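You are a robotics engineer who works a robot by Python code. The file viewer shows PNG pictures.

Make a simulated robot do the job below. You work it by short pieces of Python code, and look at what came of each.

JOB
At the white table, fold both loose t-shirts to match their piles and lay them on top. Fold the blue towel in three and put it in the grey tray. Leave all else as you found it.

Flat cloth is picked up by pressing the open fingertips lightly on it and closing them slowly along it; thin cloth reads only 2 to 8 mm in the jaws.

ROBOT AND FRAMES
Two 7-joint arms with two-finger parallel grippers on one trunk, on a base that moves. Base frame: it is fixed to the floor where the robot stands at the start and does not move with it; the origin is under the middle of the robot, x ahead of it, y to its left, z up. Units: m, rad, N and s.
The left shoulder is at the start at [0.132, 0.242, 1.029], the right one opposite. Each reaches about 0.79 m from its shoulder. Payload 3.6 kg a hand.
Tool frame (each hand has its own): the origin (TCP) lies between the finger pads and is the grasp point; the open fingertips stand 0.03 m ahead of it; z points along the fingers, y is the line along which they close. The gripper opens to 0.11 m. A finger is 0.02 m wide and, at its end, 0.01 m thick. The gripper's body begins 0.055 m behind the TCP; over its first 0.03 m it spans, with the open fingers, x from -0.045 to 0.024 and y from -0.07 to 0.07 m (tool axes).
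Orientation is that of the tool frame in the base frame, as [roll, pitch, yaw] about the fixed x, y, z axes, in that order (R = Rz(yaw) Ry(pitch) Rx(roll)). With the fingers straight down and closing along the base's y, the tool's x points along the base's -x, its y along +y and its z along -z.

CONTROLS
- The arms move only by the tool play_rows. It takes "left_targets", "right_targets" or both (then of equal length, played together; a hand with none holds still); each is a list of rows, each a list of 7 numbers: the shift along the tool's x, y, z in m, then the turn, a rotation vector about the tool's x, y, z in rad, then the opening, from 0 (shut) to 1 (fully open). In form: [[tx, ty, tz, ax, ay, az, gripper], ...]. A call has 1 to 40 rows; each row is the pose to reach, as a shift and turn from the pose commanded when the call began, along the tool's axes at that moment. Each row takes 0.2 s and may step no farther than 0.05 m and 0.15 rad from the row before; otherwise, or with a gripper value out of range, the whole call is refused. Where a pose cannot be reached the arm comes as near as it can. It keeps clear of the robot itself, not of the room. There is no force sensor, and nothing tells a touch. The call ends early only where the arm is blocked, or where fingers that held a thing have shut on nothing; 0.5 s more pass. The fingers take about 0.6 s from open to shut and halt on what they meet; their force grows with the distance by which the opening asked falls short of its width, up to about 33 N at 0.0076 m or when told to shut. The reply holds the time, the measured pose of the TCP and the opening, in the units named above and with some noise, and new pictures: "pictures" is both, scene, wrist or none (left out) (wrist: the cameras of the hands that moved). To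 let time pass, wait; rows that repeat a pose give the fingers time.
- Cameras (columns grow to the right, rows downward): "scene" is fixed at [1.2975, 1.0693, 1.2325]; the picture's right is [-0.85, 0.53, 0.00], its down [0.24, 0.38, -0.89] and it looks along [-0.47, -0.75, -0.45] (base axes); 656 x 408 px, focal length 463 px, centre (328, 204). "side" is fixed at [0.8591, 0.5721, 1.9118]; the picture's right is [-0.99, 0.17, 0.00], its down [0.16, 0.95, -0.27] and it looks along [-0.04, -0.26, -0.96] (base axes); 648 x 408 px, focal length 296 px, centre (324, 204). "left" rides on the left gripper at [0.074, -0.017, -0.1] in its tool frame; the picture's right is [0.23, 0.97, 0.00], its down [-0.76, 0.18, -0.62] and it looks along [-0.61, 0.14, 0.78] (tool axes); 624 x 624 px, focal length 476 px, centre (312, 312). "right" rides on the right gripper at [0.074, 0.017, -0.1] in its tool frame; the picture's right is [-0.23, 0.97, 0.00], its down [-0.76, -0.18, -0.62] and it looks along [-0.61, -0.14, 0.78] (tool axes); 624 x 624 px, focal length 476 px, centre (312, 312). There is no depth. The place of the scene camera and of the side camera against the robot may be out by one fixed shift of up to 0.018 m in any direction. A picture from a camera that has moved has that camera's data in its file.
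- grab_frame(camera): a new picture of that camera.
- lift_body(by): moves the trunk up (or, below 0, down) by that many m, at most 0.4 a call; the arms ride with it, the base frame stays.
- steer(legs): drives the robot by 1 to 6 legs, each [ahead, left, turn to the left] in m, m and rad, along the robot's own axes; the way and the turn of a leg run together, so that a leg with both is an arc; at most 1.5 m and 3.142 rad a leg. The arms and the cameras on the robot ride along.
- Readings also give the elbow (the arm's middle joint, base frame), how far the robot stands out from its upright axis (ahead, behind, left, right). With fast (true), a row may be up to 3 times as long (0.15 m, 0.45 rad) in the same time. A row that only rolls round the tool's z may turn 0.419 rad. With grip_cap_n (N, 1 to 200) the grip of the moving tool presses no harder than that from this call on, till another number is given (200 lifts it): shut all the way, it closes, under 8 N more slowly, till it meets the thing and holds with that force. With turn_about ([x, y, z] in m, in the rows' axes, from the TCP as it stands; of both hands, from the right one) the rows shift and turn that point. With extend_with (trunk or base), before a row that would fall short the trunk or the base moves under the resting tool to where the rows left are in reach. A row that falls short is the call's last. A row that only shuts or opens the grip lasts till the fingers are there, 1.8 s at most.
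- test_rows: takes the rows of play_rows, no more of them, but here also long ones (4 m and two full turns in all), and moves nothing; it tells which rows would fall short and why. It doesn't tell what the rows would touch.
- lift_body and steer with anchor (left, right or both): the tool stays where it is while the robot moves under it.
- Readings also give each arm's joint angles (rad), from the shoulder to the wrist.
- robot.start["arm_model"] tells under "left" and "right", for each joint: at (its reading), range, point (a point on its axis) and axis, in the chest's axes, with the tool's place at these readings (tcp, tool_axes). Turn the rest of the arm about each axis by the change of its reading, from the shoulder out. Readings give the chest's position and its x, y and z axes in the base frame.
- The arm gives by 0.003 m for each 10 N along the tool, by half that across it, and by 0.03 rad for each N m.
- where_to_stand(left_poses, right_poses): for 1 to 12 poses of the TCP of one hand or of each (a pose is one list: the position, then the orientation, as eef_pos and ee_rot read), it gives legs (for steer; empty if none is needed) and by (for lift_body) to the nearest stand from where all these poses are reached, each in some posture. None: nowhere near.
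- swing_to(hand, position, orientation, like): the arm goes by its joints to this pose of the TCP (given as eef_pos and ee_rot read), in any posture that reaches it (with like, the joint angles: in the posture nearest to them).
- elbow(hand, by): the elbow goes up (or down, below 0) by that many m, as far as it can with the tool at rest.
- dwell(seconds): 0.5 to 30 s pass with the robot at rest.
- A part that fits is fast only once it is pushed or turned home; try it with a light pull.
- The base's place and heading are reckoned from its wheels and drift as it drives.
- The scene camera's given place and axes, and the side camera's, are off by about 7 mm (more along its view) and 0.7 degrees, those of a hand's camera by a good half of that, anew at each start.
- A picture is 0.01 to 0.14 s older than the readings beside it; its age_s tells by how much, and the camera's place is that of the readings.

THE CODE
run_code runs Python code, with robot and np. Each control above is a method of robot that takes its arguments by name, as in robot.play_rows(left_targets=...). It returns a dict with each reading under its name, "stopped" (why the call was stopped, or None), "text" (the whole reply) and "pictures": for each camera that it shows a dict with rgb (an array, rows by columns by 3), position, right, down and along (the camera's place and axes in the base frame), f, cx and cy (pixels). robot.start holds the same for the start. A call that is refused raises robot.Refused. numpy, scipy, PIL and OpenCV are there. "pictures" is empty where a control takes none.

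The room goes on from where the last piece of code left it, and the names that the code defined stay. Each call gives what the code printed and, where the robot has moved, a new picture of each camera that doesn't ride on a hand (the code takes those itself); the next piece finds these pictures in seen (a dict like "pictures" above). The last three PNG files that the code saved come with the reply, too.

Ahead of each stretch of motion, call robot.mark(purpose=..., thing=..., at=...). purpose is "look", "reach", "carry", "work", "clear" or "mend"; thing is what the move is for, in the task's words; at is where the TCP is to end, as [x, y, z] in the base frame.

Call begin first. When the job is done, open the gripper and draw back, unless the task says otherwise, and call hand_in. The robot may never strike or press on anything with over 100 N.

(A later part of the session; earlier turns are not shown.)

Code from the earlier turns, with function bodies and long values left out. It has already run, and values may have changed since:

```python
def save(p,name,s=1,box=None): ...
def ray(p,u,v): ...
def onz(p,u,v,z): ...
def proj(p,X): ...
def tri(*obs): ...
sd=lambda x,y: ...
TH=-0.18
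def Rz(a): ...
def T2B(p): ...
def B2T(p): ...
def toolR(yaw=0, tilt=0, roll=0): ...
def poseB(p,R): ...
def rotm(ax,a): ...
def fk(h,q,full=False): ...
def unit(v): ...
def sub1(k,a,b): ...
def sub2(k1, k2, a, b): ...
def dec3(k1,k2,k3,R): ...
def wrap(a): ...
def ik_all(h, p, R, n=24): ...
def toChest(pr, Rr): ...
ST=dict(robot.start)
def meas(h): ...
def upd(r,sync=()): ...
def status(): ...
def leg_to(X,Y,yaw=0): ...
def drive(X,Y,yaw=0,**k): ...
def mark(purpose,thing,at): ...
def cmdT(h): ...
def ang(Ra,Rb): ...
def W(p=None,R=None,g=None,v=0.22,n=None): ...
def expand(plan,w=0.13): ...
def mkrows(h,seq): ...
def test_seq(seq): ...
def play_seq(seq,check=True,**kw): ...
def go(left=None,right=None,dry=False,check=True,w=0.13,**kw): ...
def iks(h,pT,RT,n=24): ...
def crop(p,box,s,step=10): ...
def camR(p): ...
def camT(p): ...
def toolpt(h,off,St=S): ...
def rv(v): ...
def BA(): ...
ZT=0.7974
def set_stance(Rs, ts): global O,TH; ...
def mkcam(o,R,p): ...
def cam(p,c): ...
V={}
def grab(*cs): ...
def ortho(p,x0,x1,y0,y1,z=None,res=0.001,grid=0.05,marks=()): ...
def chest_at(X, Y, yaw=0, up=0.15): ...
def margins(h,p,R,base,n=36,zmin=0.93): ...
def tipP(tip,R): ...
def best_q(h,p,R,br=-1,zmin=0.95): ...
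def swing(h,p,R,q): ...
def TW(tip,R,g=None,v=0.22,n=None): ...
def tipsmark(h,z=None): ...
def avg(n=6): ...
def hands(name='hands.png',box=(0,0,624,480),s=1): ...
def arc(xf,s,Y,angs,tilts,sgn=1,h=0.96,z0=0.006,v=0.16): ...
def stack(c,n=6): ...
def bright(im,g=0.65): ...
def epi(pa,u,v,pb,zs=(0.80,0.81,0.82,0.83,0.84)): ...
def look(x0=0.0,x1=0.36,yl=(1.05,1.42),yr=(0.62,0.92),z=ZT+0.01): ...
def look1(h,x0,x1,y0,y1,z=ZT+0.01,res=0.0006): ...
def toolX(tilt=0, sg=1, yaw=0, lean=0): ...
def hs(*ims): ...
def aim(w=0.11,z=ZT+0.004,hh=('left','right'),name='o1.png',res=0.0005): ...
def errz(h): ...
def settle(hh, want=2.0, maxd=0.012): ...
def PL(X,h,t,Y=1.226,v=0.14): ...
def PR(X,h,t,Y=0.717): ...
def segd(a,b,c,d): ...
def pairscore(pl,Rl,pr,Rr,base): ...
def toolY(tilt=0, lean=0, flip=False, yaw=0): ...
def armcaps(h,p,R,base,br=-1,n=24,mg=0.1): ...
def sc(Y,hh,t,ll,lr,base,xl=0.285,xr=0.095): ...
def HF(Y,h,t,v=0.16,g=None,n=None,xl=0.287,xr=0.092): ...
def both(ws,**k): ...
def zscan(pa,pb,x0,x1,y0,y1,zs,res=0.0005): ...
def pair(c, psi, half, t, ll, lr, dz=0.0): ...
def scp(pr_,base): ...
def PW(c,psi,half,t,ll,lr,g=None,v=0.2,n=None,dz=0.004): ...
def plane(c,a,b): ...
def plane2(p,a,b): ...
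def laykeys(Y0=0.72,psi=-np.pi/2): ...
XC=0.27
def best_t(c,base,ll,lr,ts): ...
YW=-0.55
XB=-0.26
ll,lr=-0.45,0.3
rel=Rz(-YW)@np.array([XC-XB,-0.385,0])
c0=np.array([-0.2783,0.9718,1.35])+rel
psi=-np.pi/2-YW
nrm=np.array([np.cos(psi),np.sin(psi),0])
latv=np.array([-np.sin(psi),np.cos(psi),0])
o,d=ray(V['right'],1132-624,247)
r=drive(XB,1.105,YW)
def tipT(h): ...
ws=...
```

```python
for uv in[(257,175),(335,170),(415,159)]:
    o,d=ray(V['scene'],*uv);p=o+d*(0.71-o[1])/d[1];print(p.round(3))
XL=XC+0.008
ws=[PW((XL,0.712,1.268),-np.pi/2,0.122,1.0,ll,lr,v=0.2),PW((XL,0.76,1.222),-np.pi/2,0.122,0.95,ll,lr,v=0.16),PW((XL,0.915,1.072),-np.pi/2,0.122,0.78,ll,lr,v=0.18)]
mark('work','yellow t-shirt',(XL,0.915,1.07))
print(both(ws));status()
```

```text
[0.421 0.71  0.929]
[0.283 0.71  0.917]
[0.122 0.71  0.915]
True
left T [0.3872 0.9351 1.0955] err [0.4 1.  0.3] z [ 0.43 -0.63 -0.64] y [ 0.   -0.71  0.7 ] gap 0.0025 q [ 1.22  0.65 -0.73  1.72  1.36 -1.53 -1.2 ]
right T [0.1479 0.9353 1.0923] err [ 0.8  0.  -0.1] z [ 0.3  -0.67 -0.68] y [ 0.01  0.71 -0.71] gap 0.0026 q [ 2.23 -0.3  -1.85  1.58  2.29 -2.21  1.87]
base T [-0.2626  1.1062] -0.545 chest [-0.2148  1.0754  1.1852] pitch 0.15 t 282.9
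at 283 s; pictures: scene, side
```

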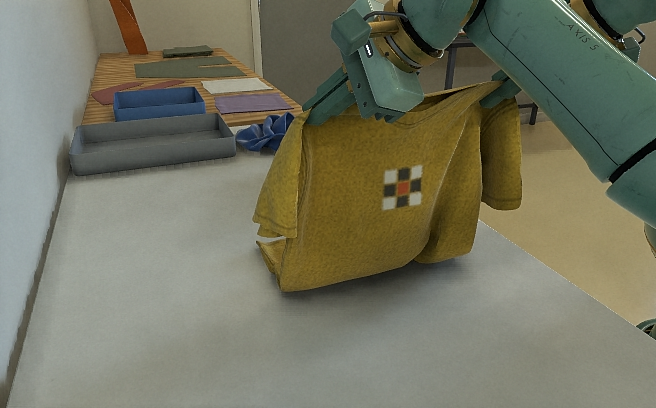

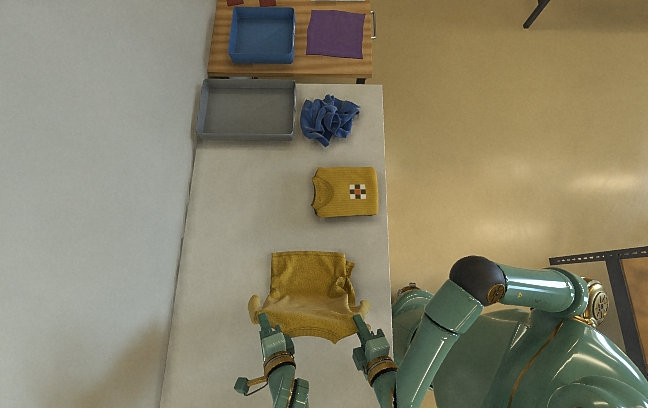

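```python
stack('side',5);stack('scene',4);stack('right',3);stack('left',3)
save(crop(dict(rgb=bright(V['side']['rgb'],0.8)),(235,235,385,355),7,10),'s.png')
save(crop(dict(rgb=bright(V['scene']['rgb'],0.8)),(240,70,540,310),3.5,20),'c.png')
save(np.concatenate([bright(V['left']['rgb']),bright(V['right']['rgb'])],1),'h.png')
```

```text
noise 2.12
noise 1.91
noise 3.06
noise 2.95
at 285 s; pictures: s.png, c.png, h.png
```

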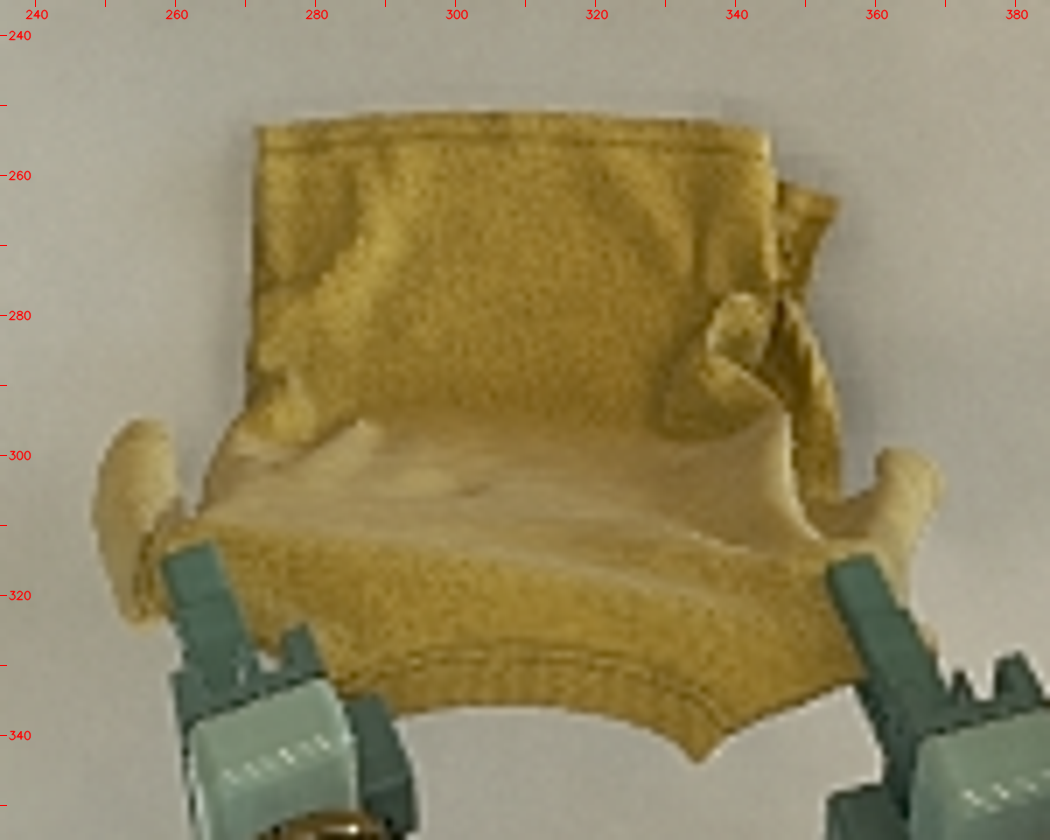

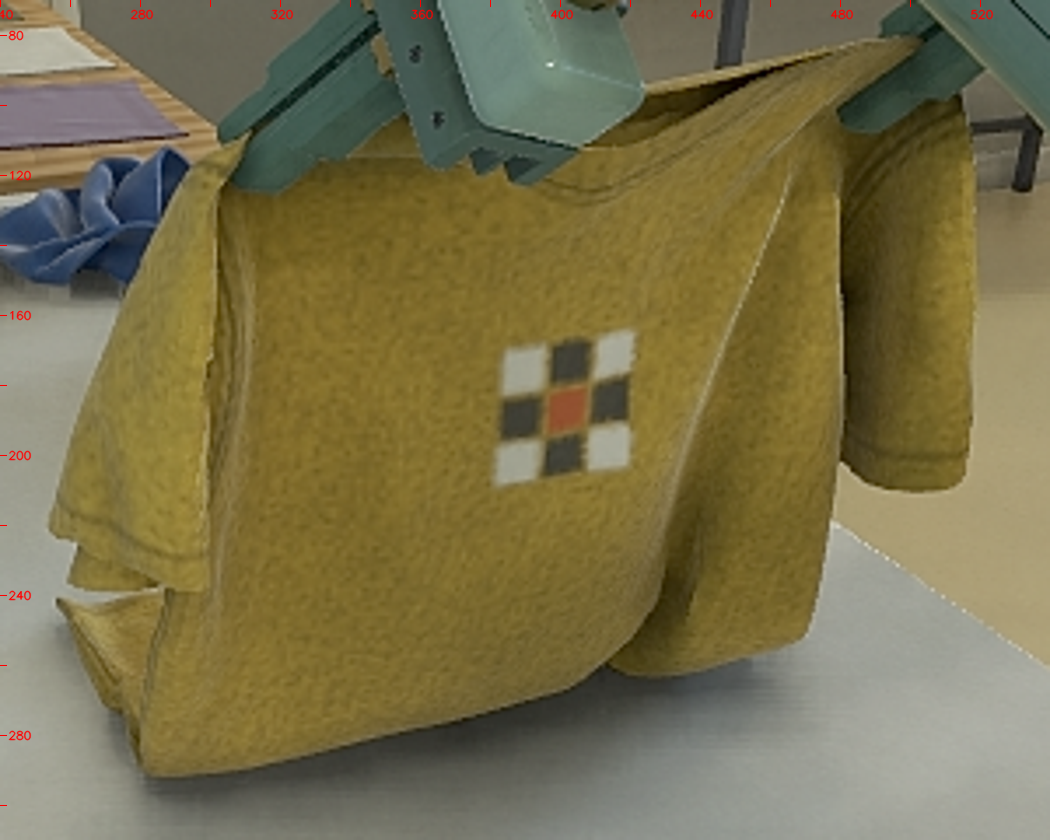

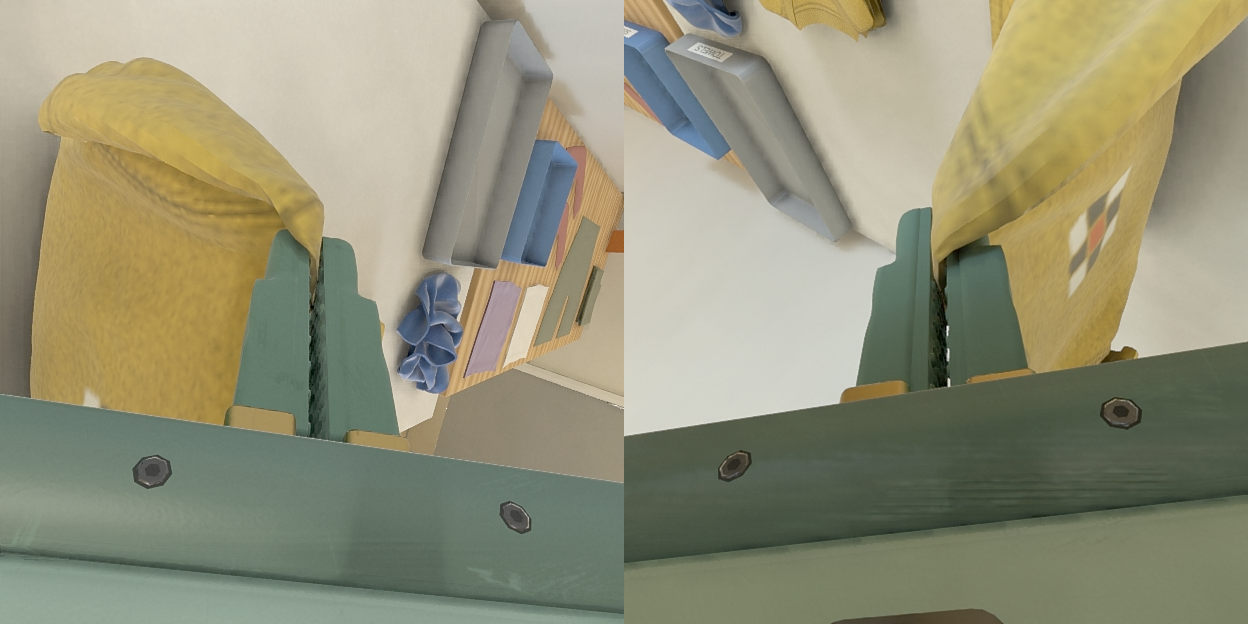

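```python
for dy in(0.40,0.42):
    print(dy,scp(pair((XL,0.915,1.072),-np.pi/2,0.122,0.78,ll,lr),(XB,0.915+dy,YW,0.15)))
for yw in(-0.55,-0.45,-0.4):
  for Yb in(1.29,1.31,1.33):
    print(yw,Yb,round(float(scp(pair((XL,0.915,1.072),-np.pi/2,0.122,0.78,ll,lr),(-0.25,Yb,yw,0.15))),3),[round(float(scp(pair(c,-np.pi/2,0.127,t,ll,l2),(-0.25,Yb,yw,0.15))),3) for c,t,l2 in[((XL,0.98,1.02),0.78,0.12),((XL,1.16,0.818),0.7,0.12),((XL,1.16,0.818),0.7,0.25),((XL,1.2,0.87),0.6,0.25)]])
```

```text
0.4 0.08325935433974319
0.42 0.07345360312987702
-0.55 1.29 0.093 [0.067, -1.0, -1.0, -1.0]
-0.55 1.31 0.089 [0.066, -1.0, -1.0, -1.0]
-0.55 1.33 0.083 [0.065, -1.0, 0.03, -1.0]
-0.45 1.29 0.081 [0.063, -1.0, 0.025, -1.0]
-0.45 1.31 0.058 [0.06, 0.021, 0.034, 0.023]
-0.45 1.33 -1.0 [0.057, 0.034, 0.042, 0.036]
-0.4 1.29 0.057 [0.058, 0.021, 0.028, 0.021]
-0.4 1.31 -1.0 [0.055, 0.033, 0.041, 0.032]
-0.4 1.33 -1.0 [0.051, 0.045, 0.053, 0.039]
at 285 s; pictures: none, as the robot has not moved
```

```python
for uv in[(271.5,253),(308,251),(345,254),(354.5,263)]: print(uv,onz(V['side'],*uv,ZT+0.008).round(3))
def ps(c,t,l1,l2,base,half=0.127):
    a=pair(c,-np.pi/2,half,t,l1,l2);return np.round(pairscore(tipP(a[0],a[1]),a[1],tipP(a[2],a[3]),a[3],base),3)
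for base in[(-0.25,1.33,-0.5,0.15),(-0.25,1.345,-0.55,0.15),(-0.24,1.345,-0.5,0.15)]:
    print(base,ps((XL,0.915,1.072),0.78,ll,lr,base,0.122))
    for t in(0.6,0.7,0.8):
        print('  ',t,ps((XL,1.155,0.818),t,-0.4,0.15,base))
```

```text
(271.5, 253) [0.433 0.717 0.805]
(308, 251) [0.3   0.708 0.805]
(345, 254) [0.166 0.717 0.805]
(354.5, 263) [0.132 0.749 0.805]
(-0.25, 1.33, -0.5, 0.15) [0.058 0.073 0.172 0.189 0.292 0.444]
   0.6 [0.043 0.05  0.207 0.097 0.78  0.217]
   0.7 [0.033 0.044 0.207 0.088 0.803 0.163]
   0.8 [-1]
(-0.25, 1.345, -0.55, 0.15) [0.066 0.076 0.18  0.194 0.332 0.457]
   0.6 [0.04  0.054 0.21  0.097 0.804 0.202]
   0.7 [0.03  0.032 0.175 0.087 0.68  0.149]
   0.8 [-1]
(-0.24, 1.345, -0.5, 0.15) [0.042 0.071 0.155 0.17  0.208 0.214]
   0.6 [0.056 0.065 0.233 0.1   0.873 0.278]
   0.7 [0.039 0.051 0.205 0.098 0.788 0.195]
   0.8 [0.029 0.046 0.204 0.09  0.805 0.145]
at 285 s; pictures: none, as the robot has not moved
```

```python
mark('work','yellow t-shirt',(XL,1.155,0.82))
r=drive(-0.25,1.335,-0.51,anchor='both');print(r['stopped'],r['text'][:200]);status();print(tipT('left'),tipT('right'))
ws=[PW((XL,0.985,1.012),-np.pi/2,0.127,0.78,-0.42,0.12,v=0.16),PW((XL,1.09,0.90),-np.pi/2,0.127,0.72,-0.4,0.14,v=0.16),PW((XL,1.158,ZT+0.022),-np.pi/2,0.127,0.68,-0.4,0.15,v=0.12)]
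both(ws,dry=True)
```

```text
None t: 290.2
left_eef_pos: [1.0343, 0.6686, 1.095]
left_ee_rot: [2.309, -0.318, 0.161]
left_finger_gap: 0.0025
left_joint angles: [1.564, -0.119, -0.897, 0.691, 1.047, -1.173, -1.431]
left_elbow: [0.8851,
left T [0.3877 0.9386 1.095 ] err [0. 0. 0.] z [ 0.44 -0.63 -0.64] y [ 0.   -0.71  0.7 ] gap 0.0025 q [ 1.56 -0.12 -0.9   0.69  1.05 -1.17 -1.43]
right T [0.1483 0.9391 1.0916] err [0. 0. 0.] z [ 0.3  -0.67 -0.67] y [-0.    0.71 -0.71] gap 0.0026 q [ 2.09  0.41 -1.87  1.91  1.88 -2.17  1.56]
base T [-0.2488  1.3351] -0.51 chest [-0.2015  1.3081  1.1853] pitch 0.15 t 290.2
[0.4009 0.9198 1.0758] [0.1573 0.9188 1.0714]
13 rows; every row is in reach
at 291 s; pictures: scene, side
```

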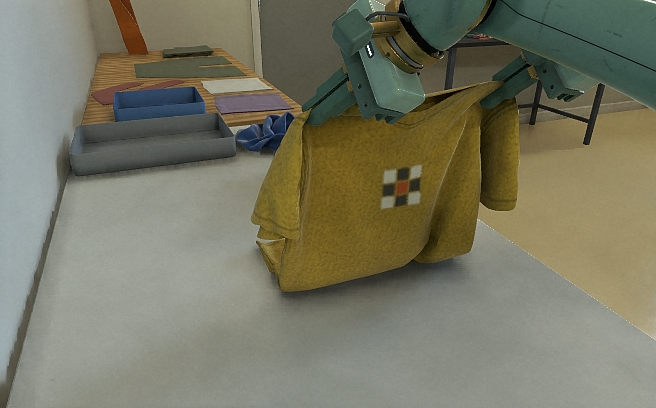

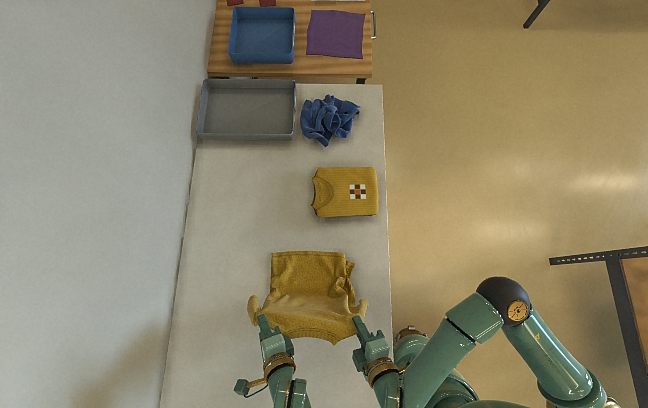

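```python
print(both(ws));status()
stack('side',4);grab('scene','left','right')
save(crop(dict(rgb=bright(V['side']['rgb'],0.8)),(225,235,400,408),5.5,10),'s.png')
save(np.concatenate([bright(V['left']['rgb']),bright(V['right']['rgb'])],1),'h.png')
```

```text
True
left T [0.3924 1.1761 0.845 ] err [-0.8  0.8  0.1] z [ 0.39 -0.58 -0.72] y [ 0.   -0.78  0.63] gap 0.0025 q [ 0.9   0.56 -0.92  1.45  1.   -0.98 -1.52]
right T [0.1461 1.1762 0.8429] err [-0.5 -0.4  0.4] z [ 0.15 -0.62 -0.77] y [-0.    0.78 -0.63] gap 0.0026 q [ 1.5  -0.32 -2.02  1.34  1.84 -2.18  1.97]
base T [-0.2488  1.3349] -0.51 chest [-0.202   1.3079  1.1853] pitch 0.15 t 295.1
noise 2.12
at 295 s; pictures: scene, side, s.png, h.png
```

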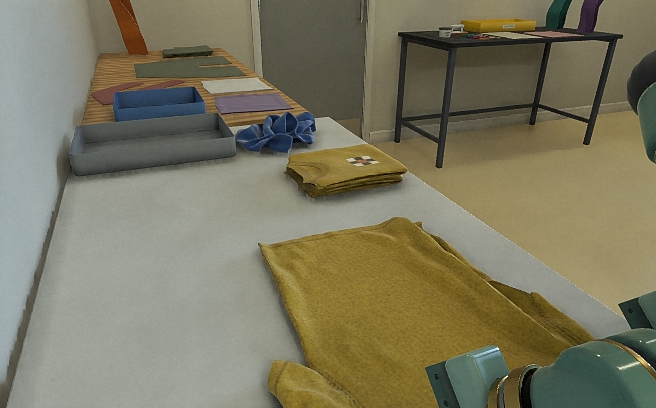

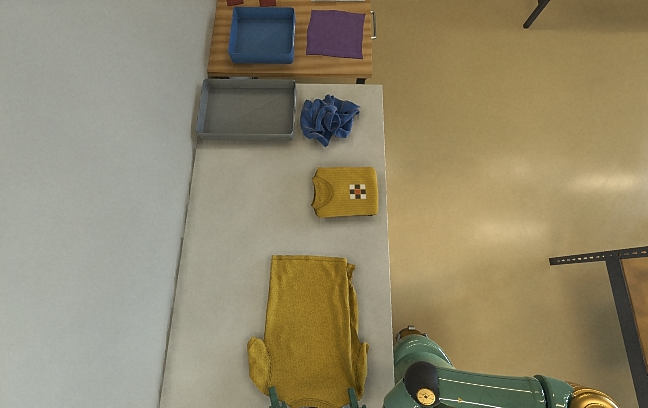

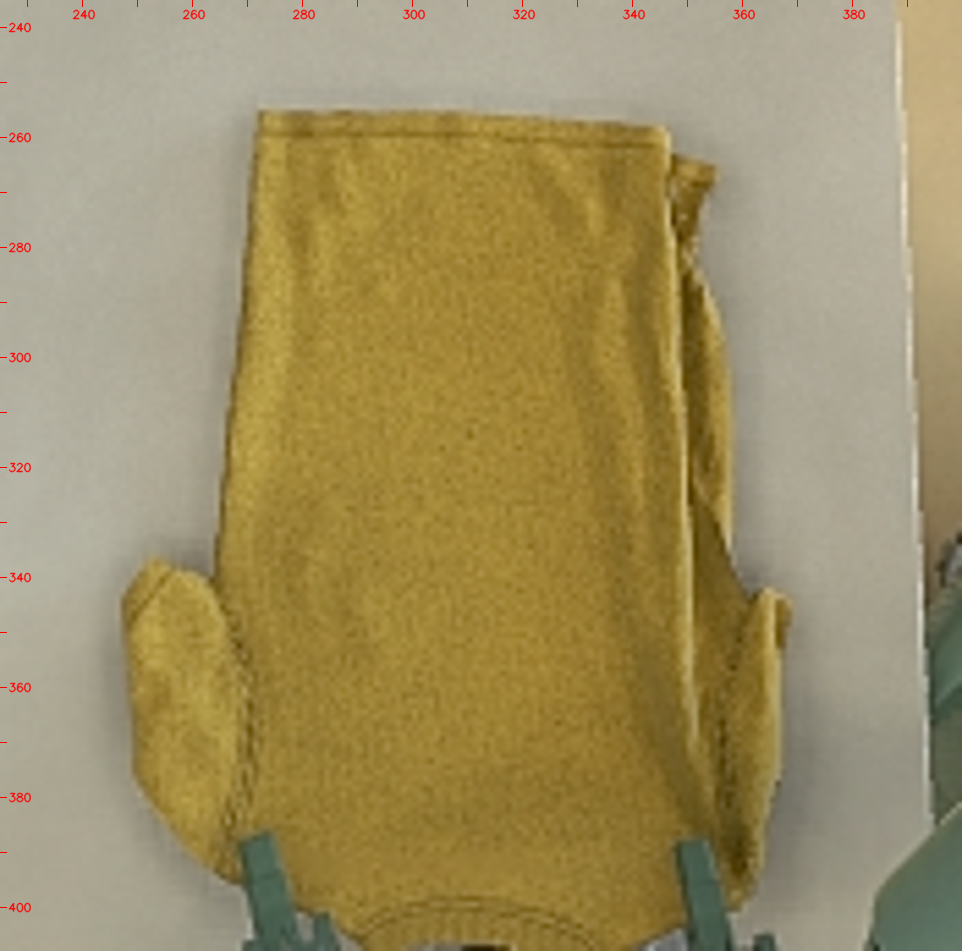

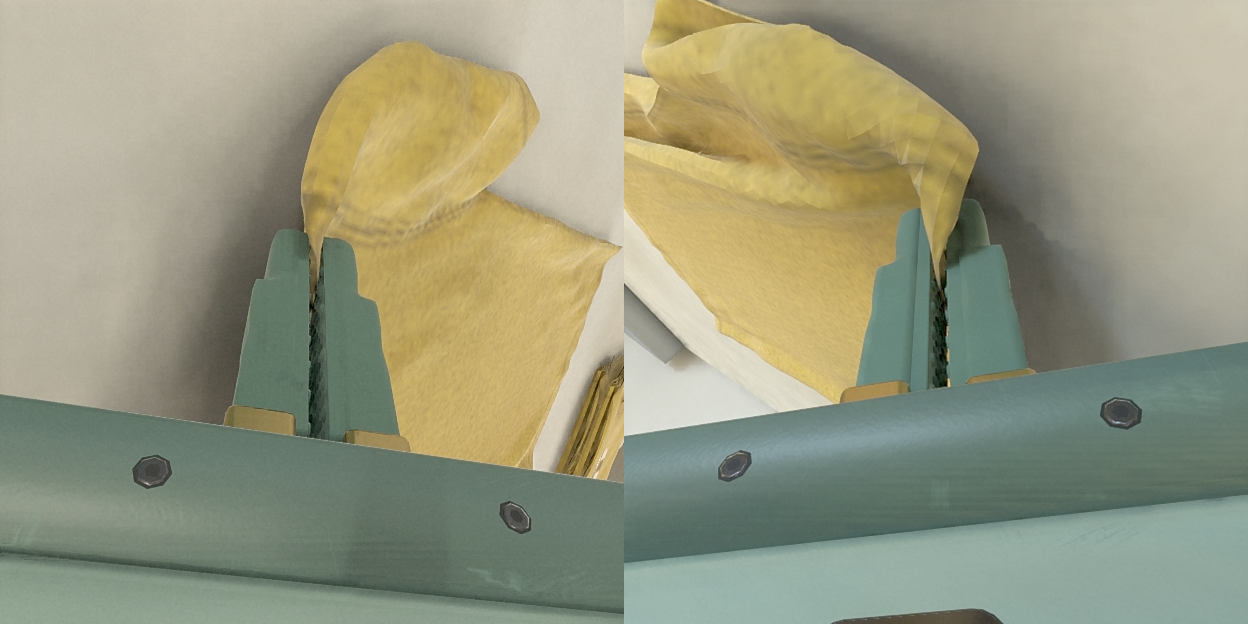

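```python
def back(h,d,up=0,g=None,v=0.1,n=None):
    p,R=cmdT(h);return W(p-d*R[:,2]+[0,0,up],R,g,v,n)
mark('clear','yellow t-shirt',(XL,1.2,0.9))
L=[back('left',0.003,0,0.2,n=2),back('left',0.04,0.0,0.22),back('left',0.05,0.06,0.3,v=0.18)]
Rr=[back('right',0.003,0,0.2,n=2),back('right',0.04,0.0,0.22),back('right',0.05,0.06,0.3,v=0.18)]
print(go(left=L,right=Rr));status()
stack('side',5);stack('scene',3);grab('left','right')
save(ortho(dict(V['side'],rgb=bright(V['side']['rgb'],0.8)),-0.02,0.58,0.65,1.25,ZT+0.008,0.0006),'s.png')
save(np.concatenate([bright(V['left']['rgb']),bright(V['right']['rgb'])],1),'h.png')
save(crop(dict(rgb=bright(V['scene']['rgb'],0.8)),(240,200,656,408),3,20),'c.png')
```

```text
True
left T [0.3736 1.2048 0.9407] err [-0.1  0.5  0. ] z [ 0.39 -0.58 -0.72] y [ 0.   -0.78  0.63] gap 0.0325 q [ 0.97  0.73 -0.87  1.76  1.16 -1.24 -1.32]
right T [0.1389 1.2084 0.9414] err [-0.1  0.7  0.5] z [ 0.15 -0.62 -0.77] y [-0.    0.78 -0.62] gap 0.0326 q [ 1.77 -0.37 -1.92  1.47  2.18 -2.3   2.11]
base T [-0.2488  1.335 ] -0.51 chest [-0.2015  1.3082  1.1849] pitch 0.15 t 297.0
noise 2.12
noise 1.9
at 297 s; pictures: scene, side, s.png, h.png, c.png
```

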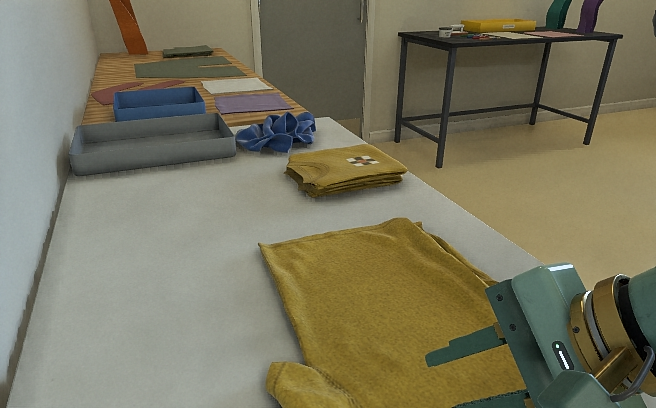

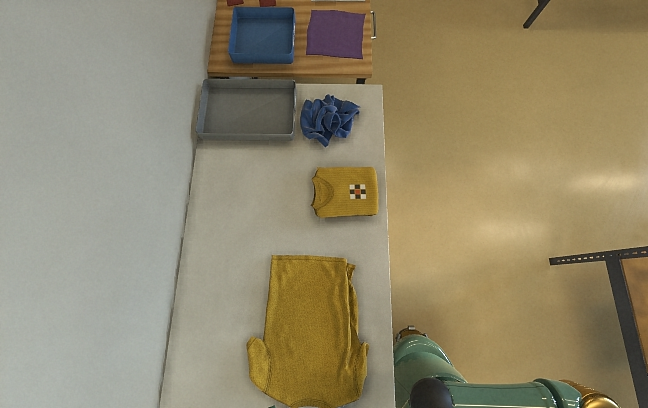

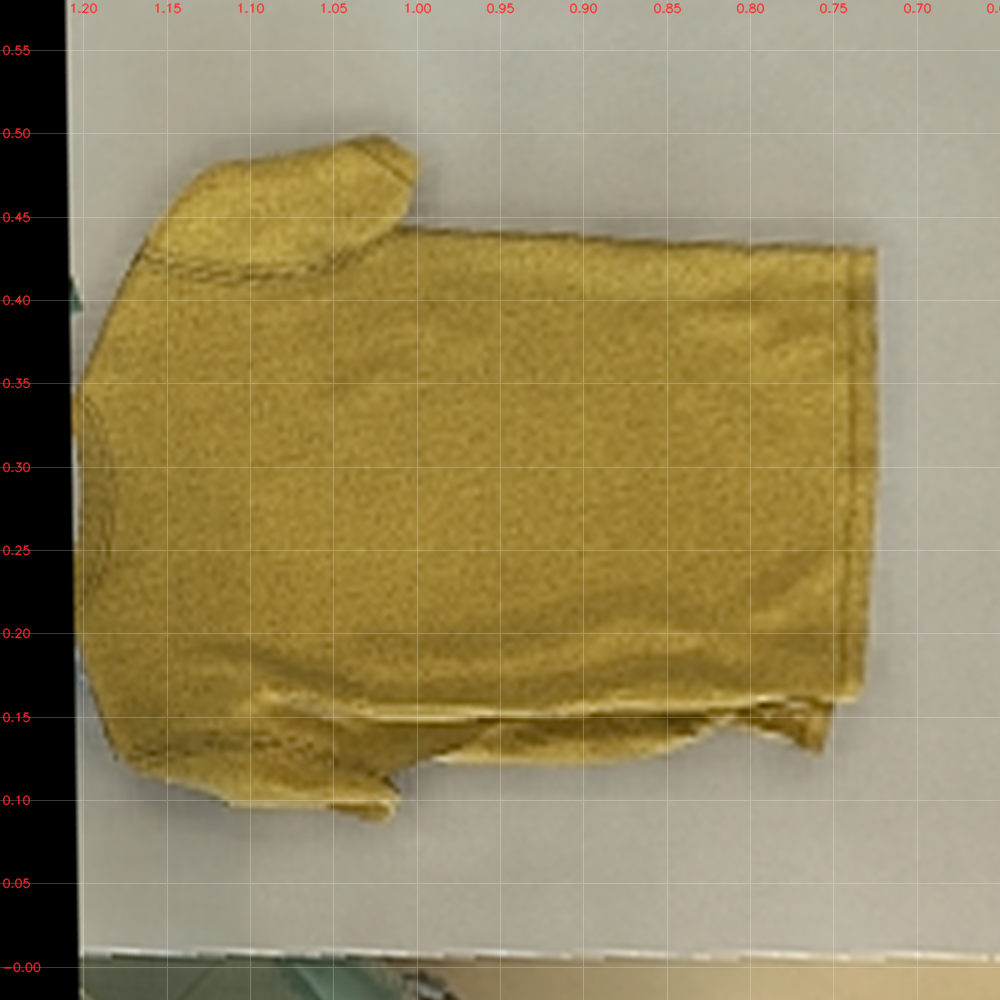

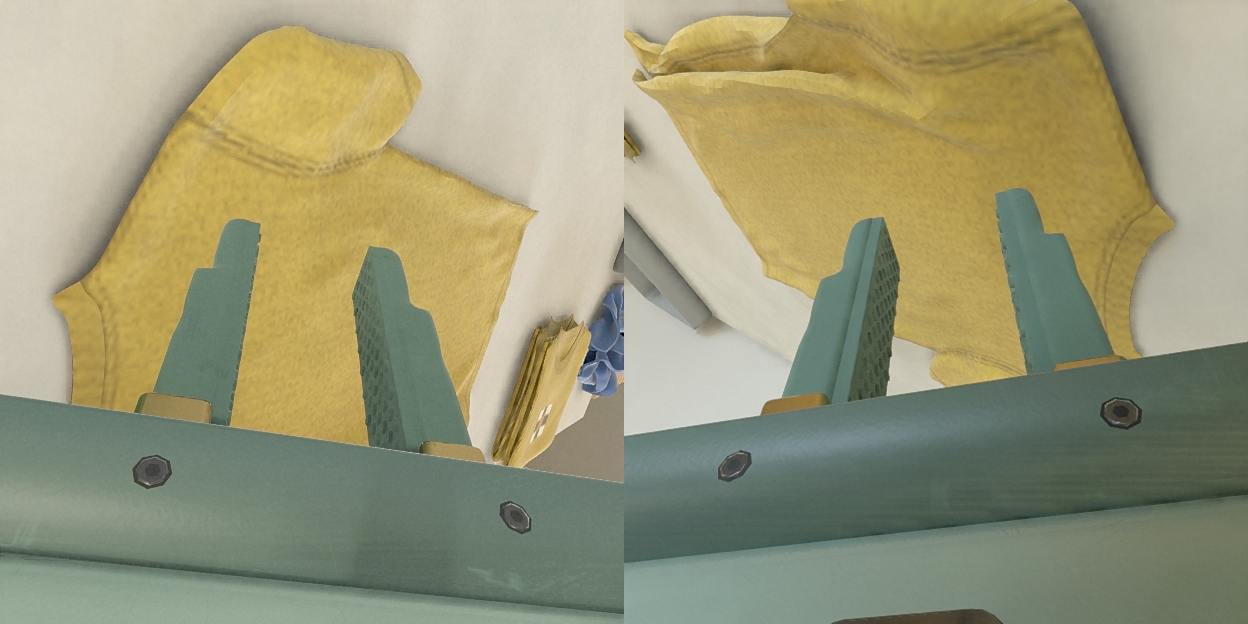

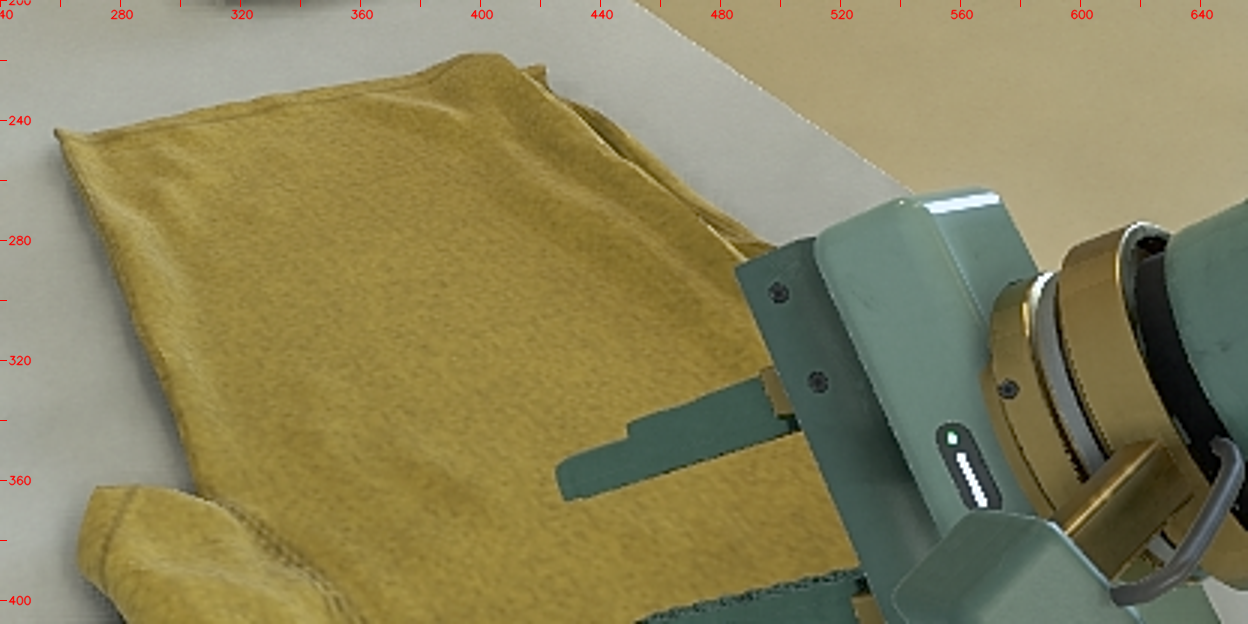

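```python
bS=(-0.30,0.93,0.0,0.15)
def psw(tl,Rl,tr,Rr_,base): return np.round(pairscore(tipP(tl,Rl),Rl,tipP(tr,Rr_),Rr_,base),3)
for Xb in(-0.26,-0.30,-0.34,-0.38):
    b=(Xb,0.93,0,0.15)
    print(Xb)
    for nm,xl,xr,z,t in[('hover',0.08,0.10,0.89,0.5),('slide',0.12,0.145,0.81,0.9),('pulled',0.05,0.09,0.81,0.8),('pulled0',0.05,0.09,0.81,0.0),('apex',0.17,0.16,0.89,0),('end',0.27,0.22,0.82,-0.6),('far',0.48,0.42,0.80,0.2),('far0',0.48,0.42,0.80,0.0),('farend',0.27,0.29,0.82,0.6)]:
        print('   ',nm,psw([xl,1.07,z],toolX(t,-1),[xr,0.77,z],toolX(t,1),b))
```

```text
-0.26
    hover [-1]
    slide [0.023 0.191 0.023 0.055 0.188 0.213]
    pulled [-1]
    pulled0 [0.046 0.193 0.099 0.143 0.23  0.337]
    apex [0.098 0.19  0.198 0.197 0.552 0.491]
    end [-1]
    far [-1]
    far0 [-1]
    farend [0.122 0.191 0.167 0.215 0.611 0.668]
-0.3
    hover [-1]
    slide [0.054 0.191 0.056 0.087 0.269 0.305]
    pulled [0.009 0.193 0.009 0.052 0.11  0.163]
    pulled0 [0.072 0.193 0.135 0.179 0.359 0.478]
    apex [0.131 0.19  0.23  0.232 0.722 0.657]
    end [-1]
    far [-1]
    far0 [-1]
    farend [0.154 0.191 0.2   0.238 0.769 0.835]
-0.34
    hover [0.032 0.191 0.096 0.123 0.158 0.191]
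    slide [0.073 0.191 0.09  0.122 0.366 0.412]
    pulled [0.037 0.193 0.041 0.085 0.187 0.258]
    pulled0 [0.1   0.193 0.17  0.216 0.499 0.632]
    apex [0.168 0.19  0.248 0.254 0.867 0.839]
    end [-1]
    far [-1]
    far0 [-1]
    farend [0.185 0.191 0.238 0.249 0.924 0.936]
-0.38
    hover [0.059 0.191 0.132 0.158 0.294 0.343]
    slide [0.095 0.191 0.126 0.157 0.477 0.534]
    pulled [0.056 0.193 0.075 0.119 0.28  0.367]
    pulled0 [0.13  0.193 0.204 0.242 0.652 0.745]
    apex [0.171 0.19  0.258 0.263 0.854 0.891]
    end [-1]
    far [-1]
    far0 [-1]
    farend [0.17  0.191 0.248 0.252 0.849 0.851]
at 297 s; pictures: none, as the robot has not moved
```

```python
def inbase(tip,R,tgt):
    # pose now (T frame) that becomes (tip,R) once the base stands at tgt=(X,Y,yaw)
    b=ST['robot x, y, heading'];bT=B2T([b[0],b[1],0]);bT[2]=0;yw=b[2]-TH;Q=Rz(yw-tgt[2])
    return bT+Q@(np.array(tip,float)-[tgt[0],tgt[1],0]),Q@R
tg=(-0.35,0.93,0.0)
a=inbase([0.09,1.09,0.90],toolX(0.35,-1),tg);b=inbase([0.11,0.735,0.885],toolX(0.45,1),tg)
print(a[0],b[0])
mark('reach','yellow t-shirt',(0.11,0.76,0.885))
if go(left=[TW(a[0],a[1],0.35)],right=[TW(b[0],b[1],0.3)]):
    r=drive(*tg);print(r['stopped'])
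status()
stack('side',4);stack('scene',3);stack('left',3);stack('right',3)
save(bright(V['left']['rgb']),'l.png',1.5);save(bright(V['right']['rgb']),'r.png',1.5)
save(crop(dict(rgb=bright(V['scene']['rgb'],0.8)),(340,190,656,408),3.5,20),'c.png')
```

```text
[0.2133 1.2596 0.9   ] [0.0573 0.9401 0.885 ]
None
left T [0.0803 1.0946 0.9286] err [0. 0. 0.] z [ 0.35 -0.   -0.94] y [ 0.94 -0.01  0.35] gap 0.0385 q [ 1.02  0.71 -1.07  2.26  1.61 -2.25  0.48]
right T [0.0942 0.7386 0.9126] err [0. 0. 0.] z [ 0.44 -0.   -0.9 ] y [-0.9   0.01 -0.44] gap 0.0326 q [ 1.4   0.91 -1.58  2.26  1.31 -1.69  0.36]
base T [-0.3485  0.9384] -0.008 chest [-0.296   0.9371  1.1851] pitch 0.15 t 301.9
noise 2.12
noise 1.9
noise 3.08
noise 2.54
at 302 s; pictures: scene, side, l.png, r.png, c.png
```

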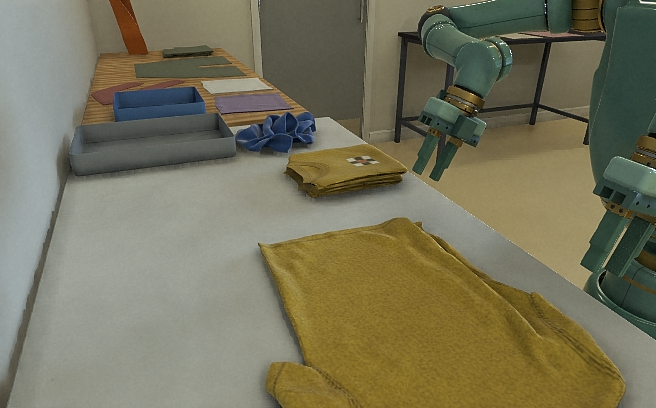

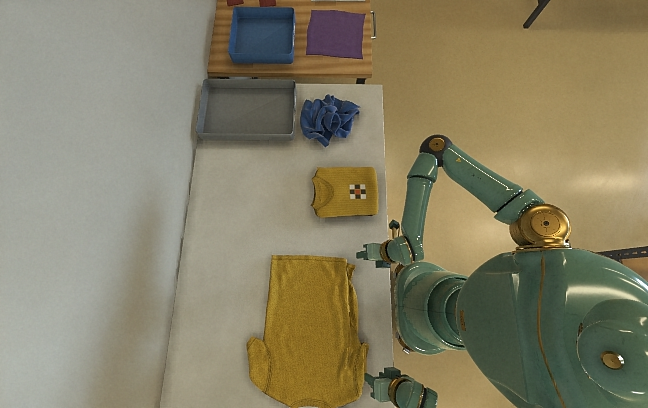

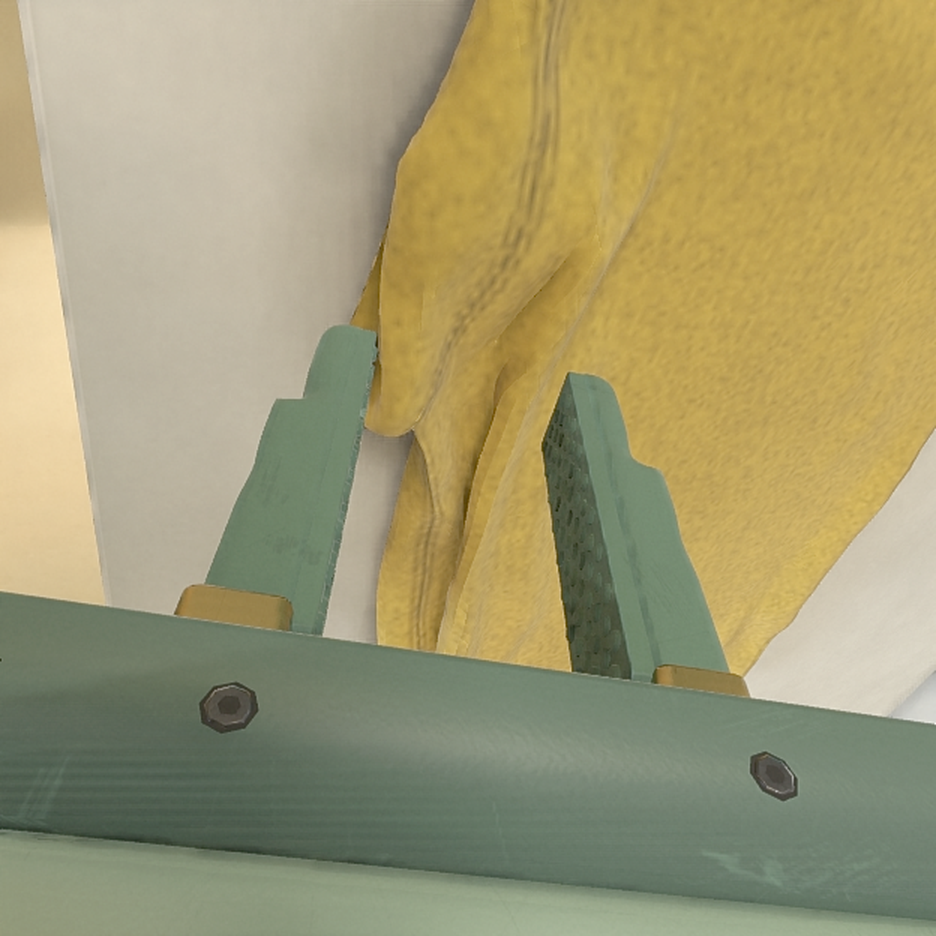

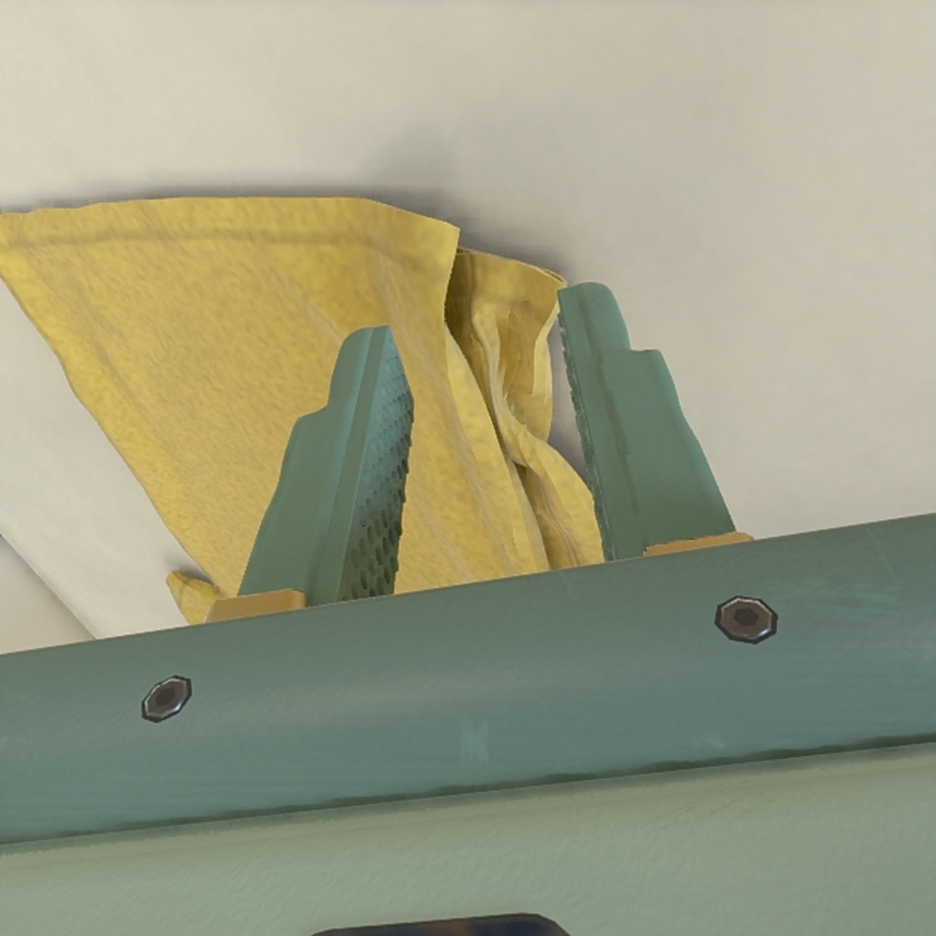

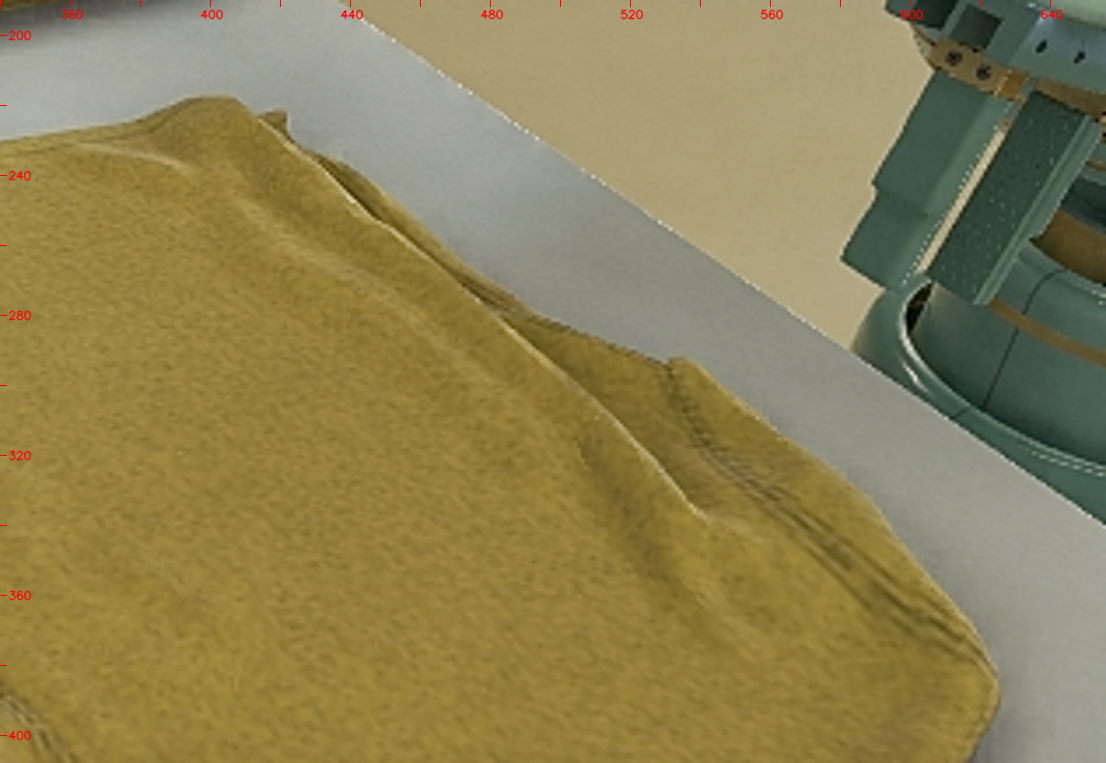

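```python
def enh(im,lo=60,hi=235):
    g=im.astype(float);g=(g-lo)/(hi-lo);return (255*np.clip(g,0,1)**1.3).astype(np.uint8)
stack('right',8);stack('left',6);stack('side',10)
save(crop(dict(rgb=V['right']['rgb']),(230,120,420,390),4,10),'r.png')
save(crop(dict(rgb=V['left']['rgb']),(200,40,430,440),2.7,10),'l.png')
save(ortho(dict(V['side'],rgb=bright(V['side']['rgb'],0.7)),0.05,0.25,0.70,1.21,ZT+0.015,0.00035),'s.png')
```

```text
noise 4.19
noise 2.64
noise 2.12
at 302 s; pictures: r.png, l.png, s.png
```

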